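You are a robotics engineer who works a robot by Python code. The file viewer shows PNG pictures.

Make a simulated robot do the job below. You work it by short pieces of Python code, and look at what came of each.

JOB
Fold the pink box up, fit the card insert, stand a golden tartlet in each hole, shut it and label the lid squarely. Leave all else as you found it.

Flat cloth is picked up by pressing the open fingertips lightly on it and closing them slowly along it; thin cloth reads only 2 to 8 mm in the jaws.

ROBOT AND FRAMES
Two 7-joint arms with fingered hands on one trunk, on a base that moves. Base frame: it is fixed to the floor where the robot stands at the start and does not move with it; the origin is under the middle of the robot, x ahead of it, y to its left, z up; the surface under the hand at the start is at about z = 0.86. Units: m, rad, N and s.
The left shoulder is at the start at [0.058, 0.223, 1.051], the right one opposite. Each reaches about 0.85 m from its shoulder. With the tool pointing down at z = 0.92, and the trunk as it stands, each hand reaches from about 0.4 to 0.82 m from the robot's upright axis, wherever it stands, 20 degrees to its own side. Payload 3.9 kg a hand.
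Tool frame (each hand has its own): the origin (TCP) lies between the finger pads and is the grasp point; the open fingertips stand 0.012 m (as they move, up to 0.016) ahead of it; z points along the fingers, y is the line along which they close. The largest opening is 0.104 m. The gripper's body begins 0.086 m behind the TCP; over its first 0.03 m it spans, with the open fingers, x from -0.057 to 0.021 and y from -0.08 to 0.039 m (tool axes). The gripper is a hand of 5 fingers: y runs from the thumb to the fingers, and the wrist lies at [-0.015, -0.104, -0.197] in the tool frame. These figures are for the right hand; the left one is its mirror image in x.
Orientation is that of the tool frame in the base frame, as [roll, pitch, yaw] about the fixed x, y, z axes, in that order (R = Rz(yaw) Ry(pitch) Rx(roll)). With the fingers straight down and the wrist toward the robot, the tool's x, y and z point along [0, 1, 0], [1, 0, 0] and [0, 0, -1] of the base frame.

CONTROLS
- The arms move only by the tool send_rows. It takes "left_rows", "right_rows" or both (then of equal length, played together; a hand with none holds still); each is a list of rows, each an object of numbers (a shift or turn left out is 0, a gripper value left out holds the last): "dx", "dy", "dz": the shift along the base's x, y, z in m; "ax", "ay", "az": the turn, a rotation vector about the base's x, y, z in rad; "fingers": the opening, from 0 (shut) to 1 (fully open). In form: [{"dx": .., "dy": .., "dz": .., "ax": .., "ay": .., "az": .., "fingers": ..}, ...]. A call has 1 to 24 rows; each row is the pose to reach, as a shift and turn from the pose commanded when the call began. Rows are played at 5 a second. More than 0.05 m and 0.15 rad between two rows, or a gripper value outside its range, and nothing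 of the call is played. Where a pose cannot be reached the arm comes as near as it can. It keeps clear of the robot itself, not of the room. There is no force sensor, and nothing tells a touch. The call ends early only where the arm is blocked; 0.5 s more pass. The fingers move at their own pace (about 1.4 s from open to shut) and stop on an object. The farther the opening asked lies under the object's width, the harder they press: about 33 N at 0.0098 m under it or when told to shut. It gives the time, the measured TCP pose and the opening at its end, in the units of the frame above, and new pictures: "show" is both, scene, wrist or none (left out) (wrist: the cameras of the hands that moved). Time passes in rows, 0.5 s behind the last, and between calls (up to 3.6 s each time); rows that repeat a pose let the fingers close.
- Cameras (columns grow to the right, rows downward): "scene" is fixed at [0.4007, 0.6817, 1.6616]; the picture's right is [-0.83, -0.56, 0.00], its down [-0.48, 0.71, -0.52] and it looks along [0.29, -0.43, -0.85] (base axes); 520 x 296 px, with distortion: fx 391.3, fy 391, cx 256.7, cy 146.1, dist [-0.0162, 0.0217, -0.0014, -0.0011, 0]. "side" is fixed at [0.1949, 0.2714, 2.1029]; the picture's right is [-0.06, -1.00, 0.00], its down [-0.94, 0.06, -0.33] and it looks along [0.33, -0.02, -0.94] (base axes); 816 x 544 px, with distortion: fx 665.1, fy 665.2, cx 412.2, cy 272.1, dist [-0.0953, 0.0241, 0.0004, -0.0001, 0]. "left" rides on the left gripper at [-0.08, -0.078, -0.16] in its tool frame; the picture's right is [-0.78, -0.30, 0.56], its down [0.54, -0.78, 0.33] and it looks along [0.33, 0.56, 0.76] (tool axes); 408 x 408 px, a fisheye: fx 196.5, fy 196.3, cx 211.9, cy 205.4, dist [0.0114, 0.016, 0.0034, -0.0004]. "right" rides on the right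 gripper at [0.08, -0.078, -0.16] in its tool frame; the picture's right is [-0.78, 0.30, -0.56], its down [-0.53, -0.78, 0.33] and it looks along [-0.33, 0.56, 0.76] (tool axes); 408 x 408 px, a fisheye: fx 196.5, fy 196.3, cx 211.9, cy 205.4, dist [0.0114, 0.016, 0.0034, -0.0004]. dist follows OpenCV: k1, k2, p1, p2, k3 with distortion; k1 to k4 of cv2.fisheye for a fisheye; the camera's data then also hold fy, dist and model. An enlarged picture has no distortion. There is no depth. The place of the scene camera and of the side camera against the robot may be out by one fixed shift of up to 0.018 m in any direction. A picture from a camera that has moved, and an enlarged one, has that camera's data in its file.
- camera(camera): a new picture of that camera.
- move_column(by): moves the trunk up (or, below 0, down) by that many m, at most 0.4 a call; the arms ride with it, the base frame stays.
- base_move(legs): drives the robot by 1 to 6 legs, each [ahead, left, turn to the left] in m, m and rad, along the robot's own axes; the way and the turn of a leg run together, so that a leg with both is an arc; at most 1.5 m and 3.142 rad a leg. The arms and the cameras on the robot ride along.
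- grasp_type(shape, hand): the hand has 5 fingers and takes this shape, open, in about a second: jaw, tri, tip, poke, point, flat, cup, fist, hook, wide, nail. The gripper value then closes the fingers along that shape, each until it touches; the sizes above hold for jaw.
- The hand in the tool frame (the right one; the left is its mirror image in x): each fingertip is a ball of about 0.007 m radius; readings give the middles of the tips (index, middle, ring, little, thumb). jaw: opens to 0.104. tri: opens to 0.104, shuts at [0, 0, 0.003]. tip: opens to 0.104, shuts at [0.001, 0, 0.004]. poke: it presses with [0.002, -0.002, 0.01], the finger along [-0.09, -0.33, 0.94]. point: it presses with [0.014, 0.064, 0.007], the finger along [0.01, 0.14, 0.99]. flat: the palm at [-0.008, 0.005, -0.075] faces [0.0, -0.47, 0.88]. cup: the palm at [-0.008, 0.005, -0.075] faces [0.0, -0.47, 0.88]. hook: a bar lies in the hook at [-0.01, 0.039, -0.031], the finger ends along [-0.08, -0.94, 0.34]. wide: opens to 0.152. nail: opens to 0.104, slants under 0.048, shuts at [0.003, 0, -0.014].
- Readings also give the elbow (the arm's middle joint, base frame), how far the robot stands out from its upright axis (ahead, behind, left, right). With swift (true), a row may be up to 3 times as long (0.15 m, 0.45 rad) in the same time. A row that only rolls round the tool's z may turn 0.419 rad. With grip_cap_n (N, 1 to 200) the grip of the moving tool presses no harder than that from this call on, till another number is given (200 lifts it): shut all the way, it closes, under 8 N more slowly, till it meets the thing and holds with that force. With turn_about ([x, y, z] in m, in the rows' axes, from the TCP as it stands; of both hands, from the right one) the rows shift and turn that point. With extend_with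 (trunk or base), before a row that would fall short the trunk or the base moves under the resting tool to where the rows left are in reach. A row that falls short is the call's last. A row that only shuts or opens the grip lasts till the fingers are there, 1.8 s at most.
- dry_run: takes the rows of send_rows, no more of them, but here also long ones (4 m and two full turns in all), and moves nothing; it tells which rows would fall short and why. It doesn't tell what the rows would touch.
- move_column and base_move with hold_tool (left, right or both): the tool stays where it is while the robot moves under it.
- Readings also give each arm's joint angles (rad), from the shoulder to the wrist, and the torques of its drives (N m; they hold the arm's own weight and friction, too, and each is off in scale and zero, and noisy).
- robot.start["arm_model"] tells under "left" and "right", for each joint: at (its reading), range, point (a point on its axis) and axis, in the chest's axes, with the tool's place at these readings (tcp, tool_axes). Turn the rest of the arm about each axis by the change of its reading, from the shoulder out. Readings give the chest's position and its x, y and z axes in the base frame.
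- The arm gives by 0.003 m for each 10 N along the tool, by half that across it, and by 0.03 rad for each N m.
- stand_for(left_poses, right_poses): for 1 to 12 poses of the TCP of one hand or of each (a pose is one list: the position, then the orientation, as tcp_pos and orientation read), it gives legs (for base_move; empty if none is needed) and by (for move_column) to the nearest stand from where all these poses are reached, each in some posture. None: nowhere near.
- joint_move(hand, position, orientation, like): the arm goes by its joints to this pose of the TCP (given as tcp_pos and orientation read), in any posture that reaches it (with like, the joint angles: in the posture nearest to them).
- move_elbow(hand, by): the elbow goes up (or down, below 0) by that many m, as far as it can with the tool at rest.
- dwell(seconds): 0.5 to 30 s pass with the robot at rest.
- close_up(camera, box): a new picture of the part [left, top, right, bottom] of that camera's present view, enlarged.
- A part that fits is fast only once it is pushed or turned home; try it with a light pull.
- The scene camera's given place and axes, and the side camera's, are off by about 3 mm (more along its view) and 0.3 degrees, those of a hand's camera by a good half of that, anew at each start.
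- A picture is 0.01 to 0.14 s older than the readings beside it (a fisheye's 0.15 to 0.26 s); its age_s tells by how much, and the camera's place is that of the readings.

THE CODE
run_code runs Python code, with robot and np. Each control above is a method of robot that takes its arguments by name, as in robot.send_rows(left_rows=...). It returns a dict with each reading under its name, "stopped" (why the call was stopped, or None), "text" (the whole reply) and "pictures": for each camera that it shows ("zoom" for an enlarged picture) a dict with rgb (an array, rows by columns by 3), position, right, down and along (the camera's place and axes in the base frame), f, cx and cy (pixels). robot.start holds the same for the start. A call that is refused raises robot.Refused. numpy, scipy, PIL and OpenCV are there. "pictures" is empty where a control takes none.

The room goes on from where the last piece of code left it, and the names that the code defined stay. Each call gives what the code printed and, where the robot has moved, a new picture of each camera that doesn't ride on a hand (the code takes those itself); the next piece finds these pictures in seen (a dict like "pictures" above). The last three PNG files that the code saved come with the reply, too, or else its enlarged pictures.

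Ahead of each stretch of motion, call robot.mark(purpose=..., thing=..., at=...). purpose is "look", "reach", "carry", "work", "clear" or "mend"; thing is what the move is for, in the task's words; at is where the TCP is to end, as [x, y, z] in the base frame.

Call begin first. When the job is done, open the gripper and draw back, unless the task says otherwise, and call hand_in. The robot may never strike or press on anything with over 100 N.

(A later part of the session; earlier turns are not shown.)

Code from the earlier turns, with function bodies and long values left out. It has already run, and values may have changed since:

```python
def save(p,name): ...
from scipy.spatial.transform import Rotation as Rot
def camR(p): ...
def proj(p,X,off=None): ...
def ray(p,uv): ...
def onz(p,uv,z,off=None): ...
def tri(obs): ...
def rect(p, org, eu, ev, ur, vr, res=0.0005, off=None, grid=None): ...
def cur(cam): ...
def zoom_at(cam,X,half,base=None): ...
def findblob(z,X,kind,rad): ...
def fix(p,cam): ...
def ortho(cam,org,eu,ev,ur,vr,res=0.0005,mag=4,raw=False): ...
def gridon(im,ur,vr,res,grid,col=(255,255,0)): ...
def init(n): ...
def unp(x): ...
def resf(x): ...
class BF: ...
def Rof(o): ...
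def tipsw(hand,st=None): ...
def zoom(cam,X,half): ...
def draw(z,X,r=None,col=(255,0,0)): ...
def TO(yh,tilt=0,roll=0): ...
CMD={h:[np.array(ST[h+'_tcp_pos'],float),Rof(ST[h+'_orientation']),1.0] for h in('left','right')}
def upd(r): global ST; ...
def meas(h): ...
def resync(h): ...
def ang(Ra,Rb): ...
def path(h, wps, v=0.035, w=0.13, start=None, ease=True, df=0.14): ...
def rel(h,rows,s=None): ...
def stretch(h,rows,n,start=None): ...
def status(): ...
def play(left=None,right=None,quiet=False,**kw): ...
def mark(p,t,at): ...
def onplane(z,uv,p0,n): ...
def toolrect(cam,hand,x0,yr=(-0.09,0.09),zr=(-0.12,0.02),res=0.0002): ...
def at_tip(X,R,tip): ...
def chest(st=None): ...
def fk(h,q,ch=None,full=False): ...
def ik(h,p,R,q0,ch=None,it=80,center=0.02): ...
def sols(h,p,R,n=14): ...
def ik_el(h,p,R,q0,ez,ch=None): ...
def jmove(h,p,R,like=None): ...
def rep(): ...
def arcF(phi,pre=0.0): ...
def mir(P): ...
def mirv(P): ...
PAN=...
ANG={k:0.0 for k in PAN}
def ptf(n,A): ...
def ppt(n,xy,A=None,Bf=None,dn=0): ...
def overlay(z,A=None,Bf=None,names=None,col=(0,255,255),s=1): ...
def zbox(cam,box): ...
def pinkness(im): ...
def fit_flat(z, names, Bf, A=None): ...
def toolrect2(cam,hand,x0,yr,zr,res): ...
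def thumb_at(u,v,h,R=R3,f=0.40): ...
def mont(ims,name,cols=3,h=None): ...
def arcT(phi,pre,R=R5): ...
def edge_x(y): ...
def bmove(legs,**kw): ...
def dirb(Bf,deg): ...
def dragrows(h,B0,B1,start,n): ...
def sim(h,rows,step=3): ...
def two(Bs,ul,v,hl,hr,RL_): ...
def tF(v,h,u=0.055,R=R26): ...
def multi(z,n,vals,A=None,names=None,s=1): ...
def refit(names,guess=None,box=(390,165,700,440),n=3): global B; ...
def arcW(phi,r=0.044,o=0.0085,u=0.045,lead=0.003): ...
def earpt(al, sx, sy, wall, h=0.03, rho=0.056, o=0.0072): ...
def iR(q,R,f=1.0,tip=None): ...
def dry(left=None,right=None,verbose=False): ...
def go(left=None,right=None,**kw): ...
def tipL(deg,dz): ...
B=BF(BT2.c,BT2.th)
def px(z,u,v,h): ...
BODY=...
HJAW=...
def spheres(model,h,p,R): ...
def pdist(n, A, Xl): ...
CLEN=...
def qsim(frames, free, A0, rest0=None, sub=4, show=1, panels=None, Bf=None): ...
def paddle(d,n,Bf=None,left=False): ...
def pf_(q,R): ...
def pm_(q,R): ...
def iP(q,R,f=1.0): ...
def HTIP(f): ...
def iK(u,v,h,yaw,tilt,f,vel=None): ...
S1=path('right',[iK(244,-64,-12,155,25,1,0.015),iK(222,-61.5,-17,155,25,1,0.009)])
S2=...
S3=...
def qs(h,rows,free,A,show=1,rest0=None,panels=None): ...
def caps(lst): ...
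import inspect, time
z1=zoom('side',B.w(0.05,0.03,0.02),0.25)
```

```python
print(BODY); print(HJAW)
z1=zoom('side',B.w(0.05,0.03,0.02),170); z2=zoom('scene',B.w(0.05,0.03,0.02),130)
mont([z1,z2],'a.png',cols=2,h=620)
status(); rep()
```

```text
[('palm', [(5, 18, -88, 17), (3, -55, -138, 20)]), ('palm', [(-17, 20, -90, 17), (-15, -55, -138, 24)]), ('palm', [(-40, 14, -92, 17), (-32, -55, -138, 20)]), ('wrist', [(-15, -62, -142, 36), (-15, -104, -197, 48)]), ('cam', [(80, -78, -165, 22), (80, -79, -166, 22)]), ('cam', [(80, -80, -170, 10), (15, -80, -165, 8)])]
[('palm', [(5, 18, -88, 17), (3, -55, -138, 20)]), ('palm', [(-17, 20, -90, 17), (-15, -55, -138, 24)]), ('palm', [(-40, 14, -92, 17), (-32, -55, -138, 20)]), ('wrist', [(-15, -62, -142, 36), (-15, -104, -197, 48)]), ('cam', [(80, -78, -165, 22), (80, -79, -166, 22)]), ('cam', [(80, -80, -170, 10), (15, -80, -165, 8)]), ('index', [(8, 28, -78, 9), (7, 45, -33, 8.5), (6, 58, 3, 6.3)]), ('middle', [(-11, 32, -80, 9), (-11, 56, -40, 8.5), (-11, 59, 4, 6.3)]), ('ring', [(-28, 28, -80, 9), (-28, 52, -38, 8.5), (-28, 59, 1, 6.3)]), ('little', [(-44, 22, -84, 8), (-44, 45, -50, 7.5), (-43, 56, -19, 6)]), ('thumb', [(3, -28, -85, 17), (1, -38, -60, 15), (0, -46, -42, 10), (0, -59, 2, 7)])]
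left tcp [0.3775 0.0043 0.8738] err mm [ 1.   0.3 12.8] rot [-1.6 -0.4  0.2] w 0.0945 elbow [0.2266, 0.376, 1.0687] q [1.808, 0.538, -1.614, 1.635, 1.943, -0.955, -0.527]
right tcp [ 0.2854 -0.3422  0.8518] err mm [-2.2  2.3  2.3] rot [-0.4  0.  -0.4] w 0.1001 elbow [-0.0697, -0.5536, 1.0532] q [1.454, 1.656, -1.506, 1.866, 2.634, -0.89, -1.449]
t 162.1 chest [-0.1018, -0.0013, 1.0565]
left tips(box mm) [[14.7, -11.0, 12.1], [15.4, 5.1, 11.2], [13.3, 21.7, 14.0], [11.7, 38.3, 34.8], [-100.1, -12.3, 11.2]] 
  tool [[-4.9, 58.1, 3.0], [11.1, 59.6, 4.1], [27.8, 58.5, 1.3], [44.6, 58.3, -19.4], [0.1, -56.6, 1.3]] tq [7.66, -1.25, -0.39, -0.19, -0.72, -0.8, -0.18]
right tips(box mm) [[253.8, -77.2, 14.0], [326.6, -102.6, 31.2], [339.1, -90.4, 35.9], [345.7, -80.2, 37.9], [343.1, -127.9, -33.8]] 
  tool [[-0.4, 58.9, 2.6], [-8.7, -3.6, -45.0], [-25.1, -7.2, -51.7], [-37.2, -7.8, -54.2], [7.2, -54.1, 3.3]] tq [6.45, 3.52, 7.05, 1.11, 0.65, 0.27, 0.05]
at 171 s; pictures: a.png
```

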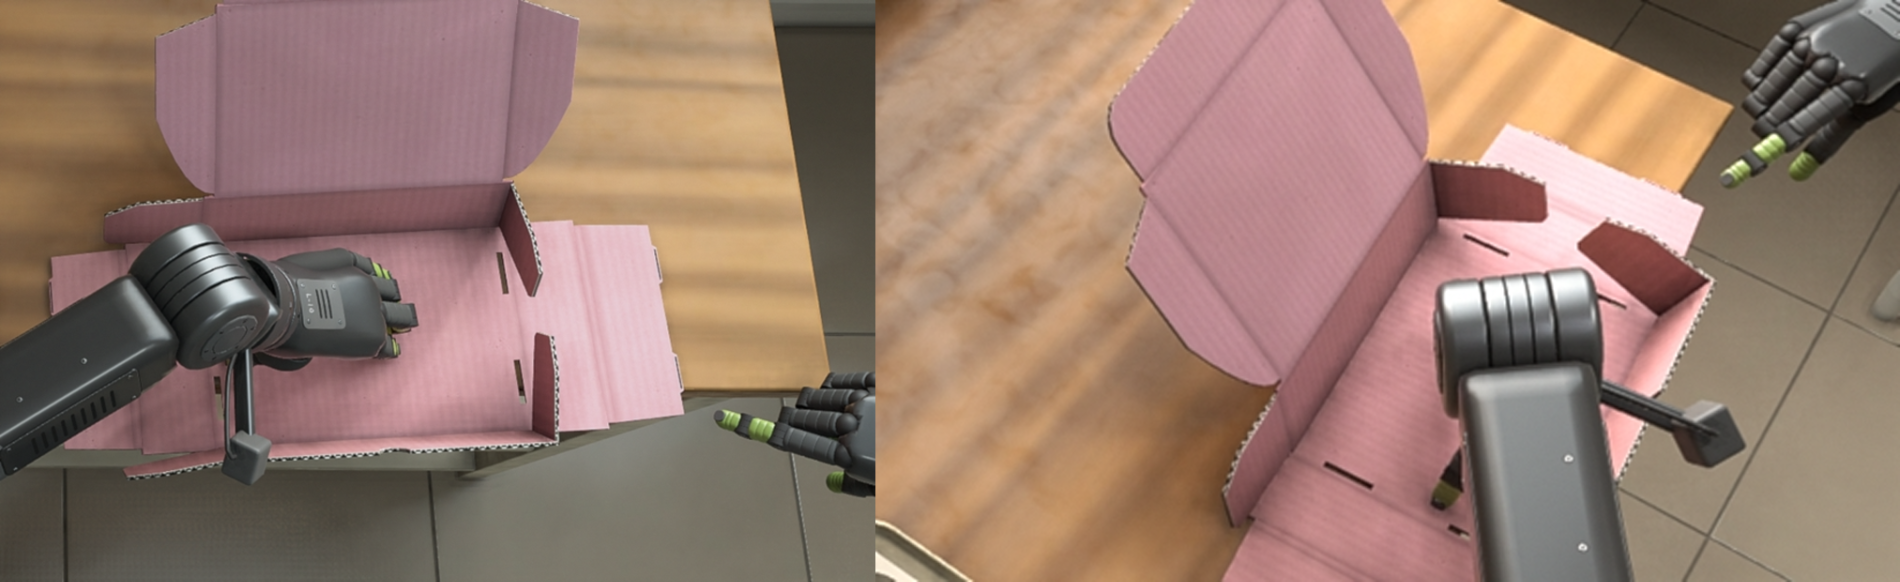

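```python
def qf(rows,f0,mn=0.032):
    out=[];f=f0
    for i,(p,R,g) in enumerate(rows):
        rem=abs(rows[-1][2]-g)
        if abs(g-f)>=mn and (rem==0 or rem>=mn): f=g
        elif abs(g-f)>=mn: f=rows[-1][2] if abs(rows[-1][2]-f)>=mn else f
        out.append((p,R,f))
    return out
S1=[(244,-64,-12,155,25,1,0.02),(222,-61.5,-17,155,25,1,0.015)]
S2=[(216,-61,12,155,25,1,0.02),(196,-52,46,160,27,0.85,0.025),(160,-30,68,170,34,0.55,0.025),(127,-8,75,178,42,0.30,0.022),(102,0,69,180,41,0.28,0.015)]
S3=[(92,0,59,180,30,0.28,0.012),(89,0,49,180,17,0.28,0.012),(95,0,35,180,3,0.17,0.01),(104.5,0,31,180,0,0.05,0.008)]
r1=path('right',[iK(*k) for k in S1+S2]); r1=qf(r1,1.0)
r2=path('right',[iK(*k) for k in S3],start=r1[-1]); r2=qf(r2,r1[-1][2])
print(len(r1),len(r2)); print(dry(None,r1+r2[:24-len(r1)] if len(r1)<24 else r1))
t0=time.time()
o,rest=qs('right',r1+r2,['oR','sR','iR'],ANG,panels=['oR','sR','iR','eFR','eBR','F'])
print(time.time()-t0)
for r in r1+r2: print(np.round(B.l(r[0]+r[1]@np.array([0,0.007+0.0517*r[2],0.003]))*1000), np.round(B.l(r[0]+r[1]@np.array([0,-0.0075-0.0515*r[2],0.0025]))*1000), round(r[2],2))
```

```text
15 7
True
0 {'oR': 0, 'sR': 0, 'iR': 0}  | low -45 r:thumb
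1 {'oR': 0, 'sR': 0, 'iR': 0}  | low -55 r:thumb
2 {'oR': 0, 'sR': 0, 'iR': 0}  | low -68 r:thumb
3 {'oR': 0, 'sR': 0, 'iR': 0} r:index-iR(1) | low -72 r:thumb
4 {'oR': 4, 'sR': 2, 'iR': 2} r:index-iR | low -71 r:thumb
5 {'oR': 12, 'sR': 6, 'iR': 5} r:index-iR | low -49 r:thumb
6 {'oR': 21, 'sR': 8, 'iR': 7} r:index-iR | low -29 r:thumb
7 {'oR': 29, 'sR': 13, 'iR': 11} r:index-iR | low -10 r:thumb
8 {'oR': 34, 'sR': 18, 'iR': 15} r:index-iR | low 3 r:thumb
9 {'oR': 45, 'sR': 17, 'iR': 14} r:index-iR | low 13 r:thumb
10 {'oR': 56, 'sR': 17, 'iR': 13} r:index-iR | low 22 r:thumb
11 {'oR': 67, 'sR': 18, 'iR': 13} r:index-iR | low 29 r:thumb
12 {'oR': 77, 'sR': 19, 'iR': 14} r:index-iR | low 36 r:thumb
13 {'oR': 87, 'sR': 19, 'iR': 13} r:index-iR | low 38 r:thumb
14 {'oR': 99, 'sR': 19, 'iR': 13} r:index-iR | low 36 r:thumb
15 {'oR': 105, 'sR': 19, 'iR': 12} r:index-iR | low 34 r:thumb
16 {'oR': 111, 'sR': 17, 'iR': 10} r:index-sR(1) r:index-iR | low 33 r:thumb
17 {'oR': 120, 'sR': 14, 'iR': 6} r:index-sR r:index-iR | low 31 r:thumb
18 {'oR': 126, 'sR': 11, 'iR': 5} r:index-oR(1) r:index-sR r:index-iR | low 30 r:thumb
19 {'oR': 131, 'sR': 7, 'iR': 5} r:index-oR r:index-sR r:index-iR(2) | low 29 r:thumb
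20 {'oR': 134, 'sR': 7, 'iR': 5} r:index-oR r:index-sR(2) r:thumb-eFR(3) | low 28 r:thumb
21 {'oR': 134, 'sR': 7, 'iR': 5} r:index-oR r:index-sR(3) r:thumb-eFR(2) | low 26 r:thumb
22 {'oR': 129, 'sR': 7, 'iR': 5} r:index-oR r:index-sR(1) r:index-iR(2) r:thumb-eFR(1) | low 25 r:thumb
5.524215459823608
[253. -71.   1.] [ 350. -116.  -48.] 1.0
[244. -64. -12.] [ 341. -109.  -61.] 1.0
[230. -62. -16.] [ 327. -107.  -65.] 1.0
[220. -61. -14.] [ 317. -107.  -64.] 1.0
[217. -61.   7.] [ 314. -106.  -42.] 1.0
[211. -60.  26.] [ 303. -100.  -22.] 0.94
[199. -53.  43.] [286. -86.  -3.] 0.87
[187. -47.  54.] [265. -71.  10.] 0.76
[173. -38.  63.] [241. -55.  20.] 0.65
[159. -30.  68.] [218. -40.  29.] 0.55
[146. -20.  73.] [195. -26.  36.] 0.45
[133. -11.  75.] [172. -14.  43.] 0.35
[121.  -6.  74.] [154.  -6.  45.] 0.28
[108.  -1.  71.] [141.  -1.  43.] 0.28
[102.   0.  69.] [135.   0.  41.] 0.28
[98. -0. 65.] [133.   0.  40.] 0.28
[92.  0. 59.] [130.  -0.  38.] 0.28
[90. -0. 53.] [130.  -0.  37.] 0.28
[89. -0. 47.] [131.  -0.  36.] 0.28
[93. -0. 39.] [128.  -0.  35.] 0.21
[99. -0. 33.] [125.   0.  33.] 0.12
[104.   0.  31.] [124.  -0.  32.] 0.05
at 173 s; pictures: scene, side
```

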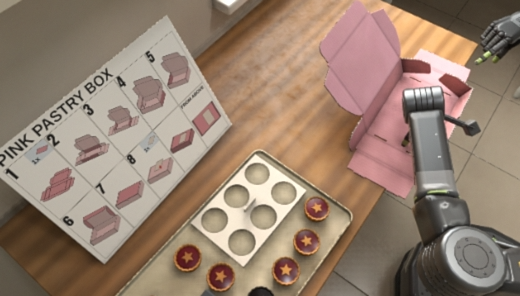

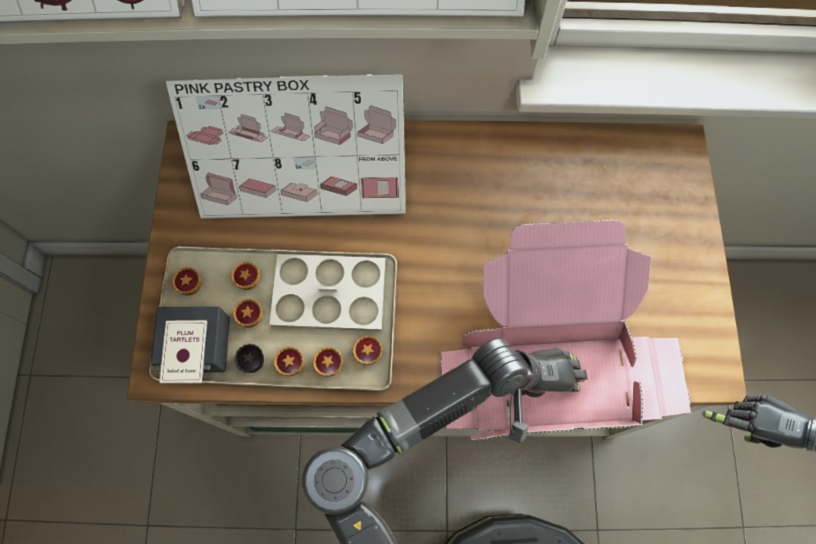

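```python
print(CLEN)
from scipy.optimize import minimize
def rod(k,a):
    K=np.array([[0,-k[2],k[1]],[k[2],0,-k[0]],[-k[1],k[0],0.]]); return np.eye(3)+np.sin(a)*K+(1-np.cos(a))*K@K
def tfs(A,names):
    T={'base':(np.eye(3),np.zeros(3))}
    def g(n):
        if n in T: return T[n]
        par,pt,ax,_=PAN[n]; Rp,tp=g(par); Rr=rod((ax[0],ax[1],0),np.radians(A[n])); p=np.array([pt[0],pt[1],0.])
        T[n]=(Rp@Rr,Rp@(p-Rr@p)+tp); return T[n]
    for n in names: g(n)
    return T
T=tfs(ANG,['eFR','iR','eBR']); print(T['eFR'], ptf('eFR',ANG))
```

```text
{'F': 233, 'Bk': 233, 'lid': 217, 'tuck': 208, 'fR': 143, 'fL': 143, 'eBR': 48, 'eBL': 48, 'eFR': 48, 'eFL': 48, 'oR': 156, 'oL': 156, 'sR': 150, 'sL': 150, 'iR': 150, 'iL': 150}
(array([[ 0.1045,  0.    , -0.9945],
       [ 0.9606,  0.2588,  0.101 ],
       [ 0.2574, -0.9659,  0.0271]]), array([ 103.8747, -168.8751, -104.7178])) (array([[ 0.1045,  0.    , -0.9945],
       [ 0.9606,  0.2588,  0.101 ],
       [ 0.2574, -0.9659,  0.0271]]), array([ 0.1034, -0.1688, -0.1036]))
at 173 s; pictures: none, as the robot has not moved
```

```python
POLY={n:np.array(PAN[n][3],float) for n in PAN}
def closest(n,q):
    # q: points in the panel's flat frame (mm); returns distance and closest point
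    a=POLY[n]; b=np.roll(a,-1,0); e=b-a; w=q[:,None,:2]-a; s=np.clip((w*e).sum(2)/(e*e).sum(1),0,1); dv=w-s[...,None]*e; d2=(dv**2).sum(2); k=d2.argmin(1)
    cr=((a[:,1]>q[:,1:2])!=(b[:,1]>q[:,1:2]))&(q[:,0:1]<(e[:,0]*(q[:,1:2]-a[:,1])/np.where(e[:,1]==0,1e-9,e[:,1])+a[:,0]))
    ins=cr.sum(1)%2==1; D=np.c_[np.where(ins[:,None],0,dv[np.arange(len(q)),k]),q[:,2]]
    return np.linalg.norm(D,axis=1),q-D
def edgepts(n,step=8,skip=()):
    a=POLY[n]; P=[]
    for i in range(len(a)):
        if i in skip: continue
        p,q=a[i],a[(i+1)%len(a)]; m=max(1,int(np.linalg.norm(q-p)/step)); P+=[p+(q-p)*j/m for j in range(m)]
    return np.c_[np.array(P),np.zeros(len(P))]
def chain(n):
    c=[]
    while n and n!='base': c.append(n); n=PAN[n][0]
    return c
def fsim(frames,free,A0,panels,pairs=(),floor=(),mu=0.45,rest0=None,show=1,Bf=None,ds=1.0,K=8.0):
    # quasi-static, with friction; mm, N.  frames as in qsim
    Bf=Bf or B; A=dict(A0); rest=dict(rest0 or A0); ix={n:i for i,n in enumerate(free)}; kk=np.array([400*CLEN[n]/233 for n in free]); out=[]
    allp=list(set(list(panels)+[p for pr in pairs for p in pr]+list(floor)+list(free))); EP={n:edgepts(n) for n in allp}
    def sph(fr):
        N=[];X=[];Rd=[]
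        for m,h,p,R in fr:
            n,x,r=spheres(m,h,p,R); N+=[h[0]+':'+k for k in n]; X.append(Bf.l(x)*1000-[0,0,1.15]); Rd.append(r*1000)
        return N,np.vstack(X),np.concatenate(Rd)
    def jac(n,X,T):
        J=np.zeros((3,len(free)))
        for m in chain(n):
            if m in ix:
                R,t=T[m]; ax=R@np.array([*PAN[m][2],0.]); p=R@np.array([*PAN[m][1],0.])+t; J[:,ix[m]]=np.cross(ax,X-p)
        return J
    N,X0,Rd=sph(frames[0])
    for i,fr in enumerate(frames):
        N,X1,Rd=sph(fr); ns=max(2,int(np.abs(X1-X0)[Rd<12].max()/ds)+1)
        for s in range(ns):
            X=X0+(X1-X0)*s/ns; dX=(X1-X0)/ns; T=tfs(A,allp); C=[]
            for n in panels:
                R,t=T[n]; d,c=closest(n,(X-t)@R); g=d-Rd-1.15
                for nm in set(N[j] for j in np.where(g<4)[0]):
                    js=[j for j in np.where(g<4)[0] if N[j]==nm]; js=sorted(js,key=lambda j:g[j])[:2]
                    for j in js:
                        cw=R@c[j]+t; nr=(X[j]-cw)/max(d[j],1e-6); C.append((nm+'-'+n,g[j],nr,-jac(n,cw,T),dX[j]))
            for a,b in pairs:
                Ra,ta=T[a]; Pa=EP[a]@Ra.T+ta; R,t=T[b]; d,c=closest(b,(Pa-t)@R); g=d-2.3
                for j in np.argsort(g)[:4]:
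                    if g[j]<4: cw=R@c[j]+t; C.append((a+'-'+b,g[j],(Pa[j]-cw)/max(d[j],1e-6),jac(a,Pa[j],T)-jac(b,cw,T),np.zeros(3)))
            for a in floor:
                Ra,ta=T[a]; Pa=EP[a]@Ra.T+ta; g=Pa[:,2]-1.5
                slot=(np.abs(Pa[:,0])>111)&(np.abs(Pa[:,0])<115.5)&(np.abs(Pa[:,1])>25)&(np.abs(Pa[:,1])<57); g=g+slot*2.3+(np.abs(Pa[:,0])>125)*50
                for j in np.argsort(g)[:2]:
                    if g[j]<4: C.append((a+'-base',g[j],np.array([0,0,1.]),jac(a,Pa[j],T),np.zeros(3)))
            x0=np.radians([A[n]-rest[n] for n in free]); dq=np.zeros(len(free)); lam=np.zeros(len(C))
            if C:
                G=np.array([c[1] for c in C]); Nn=np.array([c[2] for c in C]); J=np.array([c[3] for c in C]); D=np.array([c[4] for c in C])
                Jn=np.einsum('ci,cij->cj',Nn,J); dn=(Nn*D).sum(1); Jt=J-Nn[:,:,None]*Jn[:,None,:]; Dt=D-Nn*dn[:,None]
            damp=np.array([150.]*len(free))
            for it in range(40):
                H=np.diag(kk+damp); gr=kk*(x0+dq)+damp*dq
                if C:
                    pen=np.clip(-(G+dn+Jn@dq),0,None); lam=0.6*lam+0.4*K*pen if it else np.minimum(K*np.clip(-G,0,None),50); act=(pen>0)
                    sl=Dt+Jt@dq; w=mu*lam/np.sqrt((sl**2).sum(1)+0.02**2)
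                    gr=gr-K*(pen@Jn)+np.einsum('c,ci,cij->j',w,sl,Jt); H=H+K*Jn[act].T@Jn[act]+np.einsum('c,cij,cik->jk',w,Jt,Jt)
                st=-np.linalg.solve(H,gr); dq=np.clip(dq+0.7*st,-0.04,0.04)
            for n in free:
                A[n]+=np.degrees(dq[ix[n]]); e=0.44*abs(A[n])+4
                rest[n]=float(np.clip(rest[n],A[n]-max(e,0.78*abs(rest[n]) if A[n]*rest[n]>0 and abs(A[n])>abs(rest[n]) else e),A[n]+e))
        X0=X1; F={}
        for c,l in zip(C,lam): F[c[0]]=F.get(c[0],0)+l
        low=min((X1[j,2]-Rd[j]+1.15,N[j]) for j in range(len(N)))
        if i%show==0: print(i,' '.join('%s %.0f'%(n,A[n]) for n in free),'|',' '.join('%s %.1f'%kv for kv in F.items() if kv[1]>0.05),'| low %.0f'%low[0])
        out.append(dict(A))
    return out,rest
def fs(h,rows,A,sd='R',start=None,**kw):
    fr=[[(HTIP(f),h,p,R)] for p,R,f in [start or CMD[h]]+rows]; o_,s_,i_,eF,eB='o'+sd,'s'+sd,'i'+sd,'eF'+sd,'eB'+sd
    return fsim(fr,[o_,s_,i_,'F','Bk',eF,eB],A,[o_,s_,i_,eF,eB,'F'],pairs=[(e,p) for e in(eF,eB) for p in(o_,s_,i_)],floor=[eF,eB,i_],**kw)
t0=time.time(); o,rest=fs('right',r1+r2,ANG); print(time.time()-t0)
```

```text
0 oR 0 sR 0 iR 0 F 75 Bk 65 eFR 84 eBR 86 |  | low -45
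1 oR 0 sR 0 iR 0 F 75 Bk 65 eFR 84 eBR 86 |  | low -55
2 oR 0 sR 0 iR 0 F 75 Bk 65 eFR 84 eBR 86 |  | low -68
3 oR 0 sR 0 iR 0 F 75 Bk 65 eFR 84 eBR 86 |  | low -72
4 oR 3 sR 3 iR 3 F 75 Bk 65 eFR 84 eBR 86 | r:index-iR 0.5 | low -71
5 oR 12 sR 5 iR 5 F 75 Bk 65 eFR 84 eBR 86 | r:index-iR 0.4 | low -49
6 oR 21 sR 8 iR 7 F 75 Bk 65 eFR 84 eBR 86 | r:index-iR 0.6 | low -29
7 oR 29 sR 12 iR 10 F 75 Bk 65 eFR 84 eBR 86 | r:index-iR 0.7 | low -10
8 oR 34 sR 17 iR 15 F 75 Bk 65 eFR 84 eBR 86 | r:index-iR 0.9 | low 3
9 oR 44 sR 18 iR 14 F 75 Bk 65 eFR 84 eBR 86 | r:index-iR 1.6 | low 13
10 oR 56 sR 17 iR 13 F 75 Bk 65 eFR 84 eBR 86 | r:index-iR 2.0 | low 22
11 oR 67 sR 18 iR 13 F 75 Bk 65 eFR 84 eBR 86 | r:index-iR 2.3 | low 29
12 oR 76 sR 19 iR 14 F 75 Bk 65 eFR 85 eBR 86 | r:index-iR 2.6 | low 36
13 oR 86 sR 21 iR 14 F 75 Bk 65 eFR 88 eBR 90 | r:index-iR 3.6 eFR-oR 0.1 eBR-iR 0.2 | low 38
14 oR 95 sR 27 iR 16 F 76 Bk 67 eFR 104 eBR 105 | r:index-iR 5.8 eFR-oR 2.1 eBR-iR 1.2 | low 36
15 oR 99 sR 35 iR 17 F 76 Bk 69 eFR 114 eBR 113 | r:index-iR 8.2 eFR-oR 6.1 eFR-sR 0.8 eBR-iR 2.2 | low 34
16 oR 101 sR 44 iR 17 F 78 Bk 71 eFR 123 eBR 121 | r:index-iR 14.1 eFR-oR 10.8 eFR-sR 2.6 eBR-oR 3.4 eBR-iR 5.6 | low 33
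17 oR 105 sR 58 iR 12 F 80 Bk 77 eFR 139 eBR 137 | r:index-iR 33.8 eFR-oR 20.7 eFR-sR 7.1 eBR-oR 18.7 eBR-sR 0.2 eBR-iR 18.1 | low 31
18 oR 107 sR 60 iR 11 F 81 Bk 80 eFR 145 eBR 144 | r:index-iR 77.7 eFR-oR 26.9 eFR-sR 9.9 eFR-iR 15.9 eBR-oR 27.3 eBR-sR 8.2 eBR-iR 26.5 | low 30
19 oR 108 sR 60 iR 12 F 82 Bk 81 eFR 150 eBR 148 | r:index-iR 83.0 eFR-oR 27.0 eFR-sR 4.6 eFR-iR 19.6 eBR-oR 28.7 eBR-sR 6.9 eBR-iR 26.6 | low 29
20 oR 106 sR 59 iR 15 F 80 Bk 80 eFR 148 eBR 147 | r:index-iR 89.5 eFR-oR 15.4 eFR-iR 11.3 eBR-oR 16.8 eBR-iR 12.8 | low 28
21 oR 104 sR 55 iR 26 F 76 Bk 76 eFR 140 eBR 140 | r:index-iR 99.6 eFR-oR 7.0 eFR-iR 44.2 eBR-oR 6.7 eBR-iR 44.3 | low 26
22 oR 99 sR 57 iR 25 F 72 Bk 72 eFR 132 eBR 132 | r:index-iR 106.5 eFR-iR 44.8 eBR-iR 44.8 | low 25
7.772874116897583
at 173 s; pictures: none, as the robot has not moved
```

```python
def d2(a): a=np.radians(a); return np.array([np.cos(a),np.sin(a)])
def ipos(t1,ph,s,sh=0.52):
    P=np.array([119,1.15])+54*d2(t1)+6*d2(t1+sh*ph)+s*d2(t1+ph); return P+7.45*d2(t1+ph-90)
def tpos(t1,r): return np.array([119,1.15])+r*d2(t1)+8.15*d2(t1-90)
def pinchK(t1,ph,s,r,v=0,sq=0,vel=0.012,sh=0.52):
    I=ipos(t1,ph,s,sh); Tm=tpos(t1,r); e=I-Tm; d=np.linalg.norm(e); tl=np.degrees(np.arctan2(e[1],-e[0])); I=I-e/d*sq/2
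    return (I[0],v,I[1],180,tl,(d-sq-14.5)/103.2,vel)
for st in[(25,22,36),(45,42,30),(62,60,25),(74,80,24)]: print(st,ipos(*st).round())
for st in[(74,80,24,46),(79,100,24,44),(83,125,27,40),(88,155,28,35),(90,180,25,31)]: print(st,np.round(pinchK(*st),2))
S2=[(217,-61,10,155,25,1,0.02),(203,-55,43,159,27,0.88,0.025),(165,-35,71,168,33,0.6,0.025),(133,-14,78,176,41,0.36,0.022),(111,-3,75,180,44,0.28,0.015)]
S3=[pinchK(79,100,24,44),pinchK(83,125,27,40,sq=1),pinchK(88,155,28,35,sq=2),pinchK(90,180,25,31,sq=3)]
r1=path('right',[iK(*k) for k in S1+S2]); r1=qf(r1,1.0)
r2=path('right',[iK(*k) for k in S3],start=r1[-1]); r2=qf(r2,r1[-1][2])
print(len(r1),len(r2),[round(r[2],2) for r in r1+r2])
o,rest=fs('right',r1+r2,ANG)
```

```text
(25, 22, 36) [203.  49.]
(45, 42, 30) [169.  74.]
(62, 60, 25) [137.  80.]
(74, 80, 24) [113.  76.]
(74, 80, 24, 46) [112.99   0.    75.69 180.    50.83   0.27   0.01]
(79, 100, 24, 44) [101.5    0.    66.55 180.    35.04   0.26   0.01]
(83, 125, 27, 40) [ 93.16   0.    51.83 180.    17.14   0.25   0.01]
(88, 155, 28, 35) [ 95.65   0.    34.74 180.    -1.94   0.18   0.01]
(90, 180, 25, 31) [105.56   0.    29.77 180.    -6.28   0.07   0.01]
14 8 [1.0, 1.0, 1.0, 1.0, 1.0, 0.92, 0.83, 0.72, 0.62, 0.52, 0.42, 0.34, 0.28, 0.28, 0.28, 0.28, 0.28, 0.24, 0.24, 0.18, 0.11, 0.04]
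0 oR 0 sR 0 iR 0 F 75 Bk 65 eFR 84 eBR 86 |  | low -45
1 oR 0 sR 0 iR 0 F 75 Bk 65 eFR 84 eBR 86 |  | low -55
2 oR 0 sR 0 iR 0 F 75 Bk 65 eFR 84 eBR 86 |  | low -69
3 oR 0 sR 0 iR 0 F 75 Bk 65 eFR 84 eBR 86 | r:index-iR 0.1 | low -73
4 oR -3 sR 8 iR 8 F 75 Bk 65 eFR 84 eBR 86 | r:index-iR 34.2 | low -67
5 oR 10 sR 9 iR 9 F 75 Bk 65 eFR 84 eBR 86 | r:index-iR 0.4 | low -44
6 oR 20 sR 12 iR 11 F 75 Bk 65 eFR 84 eBR 86 | r:index-iR 0.6 | low -21
7 oR 29 sR 14 iR 13 F 75 Bk 65 eFR 84 eBR 86 | r:index-iR 0.7 | low -4
8 oR 37 sR 18 iR 15 F 75 Bk 65 eFR 84 eBR 86 | r:index-iR 0.9 | low 10
9 oR 49 sR 18 iR 14 F 75 Bk 65 eFR 84 eBR 86 | r:index-iR 1.6 | low 21
10 oR 60 sR 19 iR 15 F 75 Bk 65 eFR 84 eBR 86 | r:index-iR 2.0 | low 29
11 oR 69 sR 20 iR 15 F 75 Bk 65 eFR 84 eBR 86 | r:index-iR 2.3 | low 35
12 oR 78 sR 24 iR 16 F 75 Bk 65 eFR 86 eBR 86 | r:index-iR 3.0 | low 38
13 oR 86 sR 27 iR 17 F 75 Bk 65 eFR 88 eBR 93 | r:index-iR 4.0 eFR-iR 0.1 eBR-iR 0.4 | low 39
14 oR 91 sR 27 iR 17 F 75 Bk 66 eFR 94 eBR 99 | r:index-iR 4.1 eFR-iR 0.4 eBR-iR 0.6 | low 38
15 oR 93 sR 33 iR 21 F 76 Bk 67 eFR 98 eBR 106 | r:index-iR 6.7 eFR-oR 0.7 eFR-iR 0.8 eBR-iR 1.6 | low 37
16 oR 97 sR 48 iR 23 F 77 Bk 73 eFR 111 eBR 118 | r:index-iR 17.1 eFR-oR 7.7 eFR-sR 0.9 eFR-iR 3.0 eBR-iR 5.4 | low 35
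17 oR 101 sR 59 iR 17 F 80 Bk 78 eFR 120 eBR 126 | r:index-iR 41.2 eFR-oR 18.7 eFR-sR 4.9 eFR-iR 10.5 eBR-oR 7.9 eBR-sR 0.7 eBR-iR 15.9 | low 34
18 oR 102 sR 57 iR 19 F 82 Bk 79 eFR 126 eBR 128 | r:index-iR 78.5 eFR-oR 20.6 eFR-sR 3.9 eFR-iR 1.0 eBR-oR 12.6 eBR-sR 3.3 eBR-iR 14.6 | low 34
19 oR 104 sR 58 iR 19 F 83 Bk 81 eFR 132 eBR 132 | r:index-iR 84.1 eFR-oR 25.7 eFR-sR 5.9 eFR-iR 3.9 eBR-oR 23.3 eBR-sR 6.9 eBR-iR 18.0 | low 32
20 oR 103 sR 60 iR 28 F 89 Bk 86 eFR 130 eBR 133 | r:index-iR 88.3 eFR-oR 26.1 eBR-oR 20.8 eBR-sR 0.2 eBR-iR 22.4 | low 31
21 oR 102 sR 69 iR 31 F 92 Bk 92 eFR 123 eBR 133 | r:index-iR 92.1 eFR-oR 30.5 eFR-iR 3.2 eBR-oR 22.5 eBR-iR 33.8 eFR-base 0.8 eBR-base 0.5 | low 27
22 oR 99 sR 66 iR 43 F 92 Bk 92 eFR 115 eBR 126 | r:index-oR 2.7 r:index-iR 96.3 eFR-oR 33.4 eBR-oR 39.7 eBR-iR 37.8 | low 24
at 173 s; pictures: none, as the robot has not moved
```

```python
def trial(S2,S3,A=ANG,mu=0.45,show=1):
    r1=path('right',[iK(*k) for k in S1+S2]); r1=qf(r1,1.0)
    r2=path('right',[iK(*k) for k in S3],start=r1[-1]); r2=qf(r2,r1[-1][2])
    print(len(r1),len(r2),[round(float(r[2]),2) for r in r1+r2])
    o,rest=fs('right',r1+r2,A,mu=mu,show=show); return r1,r2,o
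for st in[(25,22,40),(45,36,37),(60,55,35),(68,75,34)]: print(st,ipos(*st).round())
S1=[(244,-64,-12,155,25,1,0.02),(223,-62,-17,155,25,1,0.012)]
S2=[(220,-61.5,-6,155,25,1,0.012),(217,-61,14,155,25,1,0.02),(205,-54,50,160,28,0.88,0.025),(170,-34,80,169,35,0.62,0.025),(138,-13,89,177,43,0.45,0.022),(117,-2,85,180,48,0.37,0.015)]
S3=[pinchK(76,98,34,46),pinchK(81,122,33,42,sq=1),pinchK(86,150,31,37,sq=2),pinchK(90,180,26,31,sq=2)]
print(np.round(S3,2))
r1,r2,o=trial(S2,S3)
```

```text
(25, 22, 40) [205.  52.]
(45, 36, 37) [173.  80.]
(60, 55, 35) [138.  89.]
(68, 75, 34) [115.  83.]
[[ 95.42   0.    69.3  180.    30.89   0.34   0.01]
 [ 89.77   0.    51.82 180.    13.42   0.29   0.01]
 [ 94.49   0.    35.2  180.    -3.72   0.19   0.01]
 [106.55   0.    28.93 180.    -8.89   0.05   0.01]]
15 9 [1.0, 1.0, 1.0, 1.0, 1.0, 1.0, 0.92, 0.84, 0.74, 0.64, 0.56, 0.49, 0.43, 0.37, 0.37, 0.37, 0.37, 0.34, 0.34, 0.3, 0.26, 0.21, 0.12, 0.05]
0 oR 0 sR 0 iR 0 F 75 Bk 65 eFR 84 eBR 86 |  | low -45
1 oR 0 sR 0 iR 0 F 75 Bk 65 eFR 84 eBR 86 |  | low -55
2 oR 0 sR 0 iR 0 F 75 Bk 65 eFR 84 eBR 86 |  | low -68
3 oR 0 sR 0 iR 0 F 75 Bk 65 eFR 84 eBR 86 |  | low -72
4 oR 2 sR 2 iR 2 F 75 Bk 65 eFR 84 eBR 86 | r:index-iR 2.1 | low -73
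5 oR 7 sR 4 iR 4 F 75 Bk 65 eFR 84 eBR 86 | r:index-iR 0.4 | low -59
6 oR 15 sR 6 iR 5 F 75 Bk 65 eFR 84 eBR 86 | r:index-iR 0.4 | low -40
7 oR 24 sR 9 iR 7 F 75 Bk 65 eFR 84 eBR 86 | r:index-iR 0.6 | low -17
8 oR 31 sR 12 iR 10 F 75 Bk 65 eFR 84 eBR 86 | r:index-iR 0.8 | low 0
9 oR 37 sR 17 iR 14 F 75 Bk 65 eFR 84 eBR 86 | r:index-iR 0.9 | low 15
10 oR 46 sR 18 iR 15 F 75 Bk 65 eFR 84 eBR 86 | r:index-iR 1.3 | low 26
11 oR 53 sR 22 iR 17 F 75 Bk 65 eFR 84 eBR 86 | r:index-iR 1.5 | low 34
12 oR 60 sR 25 iR 20 F 75 Bk 65 eFR 84 eBR 86 | r:index-iR 1.7 | low 39
13 oR 64 sR 30 iR 25 F 75 Bk 65 eFR 84 eBR 86 | r:index-iR 2.0 | low 41
14 oR 66 sR 36 iR 30 F 75 Bk 65 eFR 84 eBR 86 | r:index-iR 2.3 | low 41
15 oR 69 sR 38 iR 31 F 75 Bk 65 eFR 84 eBR 86 | r:index-iR 2.4 | low 39
16 oR 71 sR 41 iR 34 F 75 Bk 65 eFR 84 eBR 87 | r:index-iR 2.7 eBR-iR 0.2 | low 39
17 oR 77 sR 45 iR 39 F 76 Bk 68 eFR 88 eBR 100 | r:index-iR 5.1 eFR-iR 0.5 eBR-iR 2.9 | low 37
18 oR 81 sR 49 iR 45 F 78 Bk 74 eFR 93 eBR 110 | r:index-iR 10.8 eFR-iR 2.0 eBR-iR 8.1 | low 37
19 oR 85 sR 54 iR 48 F 82 Bk 82 eFR 98 eBR 118 | r:index-iR 16.3 eFR-iR 2.4 eBR-iR 12.8 | low 36
20 oR 85 sR 63 iR 54 F 82 Bk 92 eFR 89 eBR 113 | r:index-iR 10.5 eFR-oR 0.3 eFR-iR 1.5 eBR-iR 7.2 eBR-base 0.8 | low 35
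21 oR 87 sR 62 iR 65 F 82 Bk 93 eFR 89 eBR 113 | r:index-iR 25.9 eFR-oR 0.1 eFR-sR 0.8 eFR-iR 1.0 eBR-iR 52.3 eBR-base 15.8 | low 34
22 oR 87 sR 63 iR 81 F 82 Bk 92 eFR 89 eBR 109 | r:index-iR 14.1 eFR-oR 1.5 eFR-sR 0.4 eFR-iR 2.6 eBR-iR 31.5 eBR-base 2.4 | low 32
23 oR 90 sR 65 iR 93 F 83 Bk 93 eFR 91 eBR 106 | r:thumb-oR 12.7 r:thumb-sR 6.6 r:index-iR 34.8 r:index-eBR 22.2 eFR-sR 2.4 eFR-iR 1.1 eBR-iR 40.8 eBR-base 15.6 | low 26
24 oR 91 sR 71 iR 101 F 83 Bk 92 eFR 92 eBR 104 | r:thumb-oR 14.1 r:thumb-sR 5.6 r:index-iR 48.1 r:index-eBR 20.2 eFR-sR 3.0 eFR-iR 1.1 eBR-iR 40.4 eBR-base 8.8 | low 23
at 173 s; pictures: none, as the robot has not moved
```

```python
def sval(A,I,sd='R'):
    t1,a,b=A['o'+sd],A['s'+sd],A['i'+sd]; P=np.array([119,1.15])+54*d2(t1)+6*d2(t1+a); return (np.array(I)-P)@d2(t1+a+b),(np.array(I)-P)@d2(t1+a+b-90)
S2=[(220,-61.5,-6,155,25,1,0.012),(217,-61,14,155,25,1,0.02),(204,-54,46,160,28,0.88,0.025),(168,-34,74,169,35,0.62,0.025),(136,-13,82,177,43,0.42,0.022),(118,-2,80,180,48,0.3,0.015)]
for st in[(84,50,21),(86,70,21)]: print(st,ipos(*st).round())
S3=[(*np.r_[ipos(86,72,22)[0],0,ipos(86,72,22)[1]],180,46,0.24,0.01),pinchK(86,98,23,44),pinchK(86,122,26,41,sq=1),pinchK(87,150,28,37,sq=2),pinchK(90,180,26,31,sq=2)]
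print(np.round(S3,2))
def trial(S2,S3,A=ANG,mu=0.45,show=1,K=25):
    r1=path('right',[iK(*k) for k in S1+S2]); r1=qf(r1,1.0)
    r2=path('right',[iK(*k) for k in S3],start=r1[-1]); r2=qf(r2,r1[-1][2])
    print(len(r1),len(r2),[round(float(r[2]),2) for r in r1+r2])
    o,rest=fs('right',r1+r2,A,mu=mu,show=show,K=K,ds=0.5)
    print([np.round(sval(a,B.l(r[0]+r[1]@np.array([0,0.007+0.0517*r[2],0.003]))[[0,2]]*1000)[0]) for a,r in zip(o[1:],r1+r2)])
    return r1,r2,o
r1,r2,o=trial(S2,S3)
```

```text
(84, 50, 21) [113.  81.]
(86, 70, 21) [103.  75.]
[[101.85   0.    75.17 180.    46.     0.24   0.01]
 [ 94.92   0.    64.94 180.    30.12   0.25   0.01]
 [ 91.63   0.    52.31 180.    15.76   0.24   0.01]
 [ 95.53   0.    37.22 180.    -0.78   0.17   0.01]
 [106.55   0.    28.93 180.    -8.89   0.05   0.01]]
15 11 [1.0, 1.0, 1.0, 1.0, 1.0, 1.0, 0.92, 0.84, 0.74, 0.64, 0.56, 0.47, 0.4, 0.33, 0.3, 0.3, 0.25, 0.25, 0.25, 0.25, 0.25, 0.25, 0.21, 0.21, 0.1, 0.05]
0 oR 0 sR 0 iR 0 F 75 Bk 65 eFR 84 eBR 86 |  | low -45
1 oR 0 sR 0 iR 0 F 75 Bk 65 eFR 84 eBR 86 |  | low -55
2 oR 0 sR 0 iR 0 F 75 Bk 65 eFR 84 eBR 86 |  | low -68
3 oR 0 sR 0 iR 0 F 75 Bk 65 eFR 84 eBR 86 |  | low -72
4 oR -14 sR 15 iR 15 F 75 Bk 65 eFR 84 eBR 86 | r:index-iR 6.4 | low -73
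5 oR 3 sR 8 iR 8 F 75 Bk 65 eFR 84 eBR 86 | r:index-iR 0.5 | low -61
6 oR 11 sR 9 iR 9 F 75 Bk 65 eFR 84 eBR 86 | r:index-iR 0.3 | low -41
7 oR 20 sR 11 iR 11 F 75 Bk 65 eFR 84 eBR 86 | r:index-iR 0.5 | low -20
8 oR 28 sR 14 iR 13 F 75 Bk 65 eFR 84 eBR 86 | r:index-iR 0.9 | low -4
9 oR 36 sR 17 iR 15 F 75 Bk 65 eFR 84 eBR 86 | r:index-iR 0.9 | low 10
10 oR 47 sR 17 iR 14 F 75 Bk 65 eFR 84 eBR 86 | r:index-iR 1.5 | low 20
11 oR 57 sR 19 iR 15 F 75 Bk 65 eFR 84 eBR 86 | r:index-iR 1.8 | low 28
12 oR 65 sR 22 iR 16 F 75 Bk 65 eFR 84 eBR 86 | r:index-iR 2.0 | low 34
13 oR 71 sR 27 iR 20 F 75 Bk 65 eFR 84 eBR 86 | r:index-iR 2.5 | low 37
14 oR 77 sR 30 iR 22 F 75 Bk 65 eFR 85 eBR 86 | r:index-iR 2.9 | low 39
15 oR 79 sR 32 iR 23 F 75 Bk 65 eFR 86 eBR 87 | r:index-iR 3.1 | low 40
16 oR 84 sR 31 iR 23 F 75 Bk 65 eFR 87 eBR 93 | r:index-iR 3.1 eFR-oR 0.1 eBR-iR 0.3 | low 39
17 oR 89 sR 34 iR 26 F 76 Bk 67 eFR 93 eBR 102 | r:index-iR 4.4 eFR-iR 0.6 eBR-iR 1.4 | low 40
18 oR 91 sR 37 iR 29 F 77 Bk 69 eFR 97 eBR 108 | r:index-iR 5.9 eFR-iR 1.0 eBR-iR 2.4 | low 40
19 oR 92 sR 44 iR 34 F 79 Bk 73 eFR 100 eBR 114 | r:index-iR 11.0 eFR-iR 1.9 eBR-iR 5.8 | low 39
20 oR 93 sR 53 iR 37 F 80 Bk 81 eFR 102 eBR 121 | r:index-iR 25.4 eFR-oR 13.6 eFR-iR 18.4 eBR-iR 10.8 | low 38
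21 oR 95 sR 64 iR 32 F 82 Bk 84 eFR 105 eBR 124 | r:index-iR 91.4 eFR-oR 46.2 eFR-iR 44.3 eBR-oR 45.8 eBR-iR 61.1 | low 36
22 oR 93 sR 73 iR 34 F 85 Bk 85 eFR 101 eBR 124 | r:index-iR 135.0 eFR-oR 30.7 eFR-iR 16.8 eBR-oR 28.1 eBR-iR 141.3 | low 35
23 oR 89 sR 75 iR 60 F 84 Bk 86 eFR 91 eBR 109 | r:index-iR 17.5 eFR-sR 0.9 eFR-iR 0.1 eBR-iR 74.8 | low 34
24 oR 88 sR 69 iR 76 F 83 Bk 85 eFR 90 eBR 103 | r:index-iR 14.3 eFR-sR 1.0 eFR-iR 0.4 eBR-iR 87.8 | low 32
25 oR 90 sR 64 iR 102 F 83 Bk 85 eFR 91 eBR 100 | r:thumb-oR 38.9 r:thumb-sR 12.7 r:index-iR 43.1 r:index-eBR 8.0 eFR-sR 2.1 eFR-iR 1.3 eBR-iR 139.3 | low 26
26 oR 91 sR 60 iR 118 F 83 Bk 85 eFR 91 eBR 94 | r:thumb-oR 33.2 r:thumb-sR 5.4 r:index-iR 39.4 r:index-eBR 5.2 eFR-sR 6.8 eFR-iR 3.9 eBR-iR 201.8 | low 23
[np.float64(73.0), np.float64(65.0), np.float64(53.0), np.float64(42.0), np.float64(36.0), np.float64(35.0), np.float64(35.0), np.float64(34.0), np.float64(32.0), np.float64(29.0), np.float64(26.0), np.float64(25.0), np.float64(23.0), np.float64(21.0), np.float64(21.0), np.float64(21.0), np.float64(20.0), np.float64(19.0), np.float64(17.0), np.float64(16.0), np.float64(17.0), np.float64(20.0), np.float64(23.0), np.float64(28.0), np.float64(28.0), np.float64(29.0)]
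at 173 s; pictures: none, as the robot has not moved
```

```python
def pipf(M,T,l1,l2):
    M=np.array(M,float);T=np.array(T,float); d=min(np.linalg.norm(T-M),l1+l2-1e-3); a=(l1*l1-l2*l2+d*d)/(2*d); hh=np.sqrt(max(l1*l1-a*a,0)); e=(T-M)/np.linalg.norm(T-M); return M+a*e+hh*np.array([e[1],-e[0]])
def HJ(f):
    out=list(BODY)
    for nm,x0,x1,M,P1,T1,T0 in[('index',8,6,(28,-78),(45,-33),(58,3),(7,4)),('middle',-11,-11,(32,-80),(56,-40),(59,4),(7,4)),('ring',-28,-28,(28,-80),(52,-38),(59,1),(8,0)),('little',-44,-43,(22,-84),(45,-50),(56,-19),(10,-12))]:
        l1=np.linalg.norm(np.subtract(P1,M)); l2=np.linalg.norm(np.subtract(T1,P1)); T=np.array(T0)+f*np.subtract(T1,T0); Pp=pipf(M,T,l1,l2)
        out.append((nm,[(x0,*M,9),((x0+x1)/2,*Pp,8.5),(x1,*T,6.5)]))
    out.append(HTIP(f)[-1]); return out
S2=[(220,-61.5,-6,155,25,1,0.012),(217,-61,14,155,25,1,0.02),(205,-54,50,160,28,0.88,0.025),(170,-34,80,169,35,0.62,0.025),(138,-13,88,177,43,0.45,0.022),(117,-2,84,180,48,0.37,0.015)]
S3=[pinchK(77,98,33,46),pinchK(82,122,32,42,sq=1),pinchK(86,150,30,37,sq=2),pinchK(90,180,26,31,sq=2)]
for mu in(0.45,0.7):
    r1,r2,o=trial(S2,S3,A={**ANG,'Bk':88},mu=mu,K=8,show=2)
```

```text
15 9 [1.0, 1.0, 1.0, 1.0, 1.0, 1.0, 0.92, 0.84, 0.74, 0.64, 0.56, 0.49, 0.43, 0.37, 0.37, 0.37, 0.37, 0.33, 0.33, 0.29, 0.25, 0.21, 0.12, 0.05]
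0 oR 0 sR 0 iR 0 F 75 Bk 88 eFR 84 eBR 86 |  | low -45
2 oR 0 sR 0 iR 0 F 75 Bk 88 eFR 84 eBR 86 |  | low -68
4 oR 1 sR 2 iR 2 F 75 Bk 88 eFR 84 eBR 86 | r:index-iR 6.1 | low -73
6 oR 15 sR 6 iR 5 F 75 Bk 88 eFR 84 eBR 86 | r:index-iR 0.4 | low -40
8 oR 31 sR 12 iR 10 F 75 Bk 88 eFR 84 eBR 86 | r:index-iR 0.7 | low 0
10 oR 46 sR 18 iR 15 F 75 Bk 88 eFR 84 eBR 86 | r:index-iR 1.3 | low 26
12 oR 60 sR 26 iR 20 F 75 Bk 88 eFR 84 eBR 87 | r:index-iR 1.8 | low 38
14 oR 67 sR 36 iR 30 F 75 Bk 88 eFR 84 eBR 87 | r:index-iR 2.4 | low 40
16 oR 72 sR 41 iR 33 F 75 Bk 88 eFR 84 eBR 88 | r:index-iR 2.7 | low 38
18 oR 80 sR 51 iR 43 F 79 Bk 88 eFR 93 eBR 89 | r:index-iR 4.2 eFR-iR 2.0 eBR-oR 0.1 | low 38
20 oR 82 sR 60 iR 58 F 84 Bk 88 eFR 90 eBR 89 | r:thumb-oR 4.4 r:index-iR 4.4 eFR-iR 1.2 eBR-oR 0.1 | low 36
22 oR 86 sR 75 iR 69 F 85 Bk 88 eFR 89 eBR 89 | r:thumb-oR 4.2 r:index-iR 5.6 eFR-oR 0.5 eFR-iR 1.7 eBR-oR 0.1 | low 32
24 oR 90 sR 83 iR 92 F 85 Bk 88 eFR 92 eBR 90 | r:thumb-oR 15.1 r:thumb-sR 6.6 r:index-iR 28.4 eFR-sR 1.2 eFR-iR 0.3 eBR-oR 0.1 iR-base 18.8 | low 23
[np.float64(73.0), np.float64(65.0), np.float64(52.0), np.float64(41.0), np.float64(36.0), np.float64(35.0), np.float64(36.0), np.float64(37.0), np.float64(37.0), np.float64(35.0), np.float64(34.0), np.float64(33.0), np.float64(33.0), np.float64(32.0), np.float64(32.0), np.float64(32.0), np.float64(31.0), np.float64(30.0), np.float64(31.0), np.float64(32.0), np.float64(30.0), np.float64(29.0), np.float64(26.0), np.float64(27.0)]
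15 9 [1.0, 1.0, 1.0, 1.0, 1.0, 1.0, 0.92, 0.84, 0.74, 0.64, 0.56, 0.49, 0.43, 0.37, 0.37, 0.37, 0.37, 0.33, 0.33, 0.29, 0.25, 0.21, 0.12, 0.05]
0 oR 0 sR 0 iR 0 F 75 Bk 88 eFR 84 eBR 86 |  | low -45
2 oR 0 sR 0 iR 0 F 75 Bk 88 eFR 84 eBR 86 |  | low -68
4 oR -14 sR 14 iR 14 F 75 Bk 88 eFR 84 eBR 86 | r:index-iR 16.4 | low -73
6 oR 10 sR 10 iR 10 F 75 Bk 88 eFR 84 eBR 86 | r:index-iR 0.3 | low -40
8 oR 28 sR 14 iR 14 F 75 Bk 88 eFR 84 eBR 86 | r:index-iR 0.7 | low 0
10 oR 45 sR 18 iR 16 F 75 Bk 88 eFR 84 eBR 86 | r:index-iR 1.3 | low 26
12 oR 60 sR 25 iR 20 F 75 Bk 88 eFR 84 eBR 87 | r:index-iR 1.7 | low 38
14 oR 68 sR 36 iR 29 F 75 Bk 88 eFR 84 eBR 87 | r:index-iR 2.4 | low 40
16 oR 73 sR 40 iR 32 F 75 Bk 88 eFR 84 eBR 88 | r:index-iR 2.7 | low 38
18 oR 83 sR 46 iR 46 F 77 Bk 88 eFR 94 eBR 89 | r:index-iR 7.0 eFR-iR 9.0 eBR-oR 0.1 | low 38
20 oR 89 sR 48 iR 66 F 80 Bk 88 eFR 102 eBR 89 | r:index-iR 17.0 eFR-iR 44.1 eBR-oR 0.1 | low 36
22 oR 85 sR 68 iR 76 F 81 Bk 88 eFR 99 eBR 89 | r:thumb-oR 11.9 r:thumb-sR 3.9 r:index-iR 5.5 eFR-iR 17.7 eBR-oR 0.1 eBR-iR 0.7 | low 32
24 oR 91 sR 70 iR 107 F 83 Bk 88 eFR 96 eBR 90 | r:thumb-oR 13.4 r:thumb-sR 4.7 r:index-iR 18.7 r:index-eFR 4.0 eFR-iR 57.8 eBR-oR 0.1 | low 23
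[np.float64(73.0), np.float64(65.0), np.float64(52.0), np.float64(42.0), np.float64(36.0), np.float64(35.0), np.float64(37.0), np.float64(38.0), np.float64(38.0), np.float64(36.0), np.float64(34.0), np.float64(33.0), np.float64(32.0), np.float64(32.0), np.float64(31.0), np.float64(31.0), np.float64(29.0), np.float64(28.0), np.float64(26.0), np.float64(25.0), np.float64(26.0), np.float64(30.0), np.float64(28.0), np.float64(28.0)]
at 173 s; pictures: none, as the robot has not moved
```

```python
def clear(model,h,p,R,A,panels,Bf=None):
    Bf=Bf or B; n,x,r=spheres(model,h,p,R); X=Bf.l(x)*1000-[0,0,1.15]; r=r*1000; T=tfs(A,panels); out={}
    for pn in panels:
        Rr,t=T[pn]; d,c=closest(pn,(X-t)@Rr); g=d-r-1.15; j=g.argmin(); out[pn]=(round(float(g[j]),1),n[j])
    nt=np.array([k!='thumb' for k in n]); g=X[:,2]+1.15-r; j=np.where(nt)[0][g[nt].argmin()]; out['floor']=(round(float(g[j]-2.3),1),n[j])
    return out
def RC(yaw,tilt,roll):
    # y at heading yaw, raised by tilt; then rolled about y
    return TO(dirb(B,yaw),tilt)@Rot.from_euler('y',roll,degrees=True).as_matrix()
def thK(u,v,h,R,f,vel=None):
    r=(at_tip(B.w(u/1000,v/1000,h/1000),R,[0,-0.0075-0.0515*f,0.0025]),R,f); return r+(vel,) if vel else r
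def tipsJ(p,R,f,h='left'):
    m=HJ(f); X=np.array([pts[-1][:3] for nm,pts in m if nm in('index','middle','ring','little','thumb')],float)
    if h=='left': X[:,0]*=-1
    return np.round(B.l(p+X/1000@R.T)*1000)
res=[]
PL=['Bk','lid','fL','eBL','F','eFL']
for roll in(-30,-40,-50,-60):
  for tilt in(12,18,24):
    for yaw in(90,100,110):
      R=RC(yaw,tilt,roll)
      for u in(-95,-80,-65):
        for v in(15,25,35,45):
            p,_,_=thK(u,v,9.3,R,1); c=clear(HJ(1),'left',p,R,ANG,PL); m=min(k[0] for k in c.values())
            tp=tipsJ(p,R,1)
            if m>1.5 and tp[0,0]>-112 and tp[0,2]<48+ (tp[0,1]-100)*0.78: res.append((roll,tilt,yaw,u,v,m,tp[0].tolist(),min(c,key=lambda k:c[k][0])))
for r in res: print(r)
```

```text
at 173 s; pictures: none, as the robot has not moved
```

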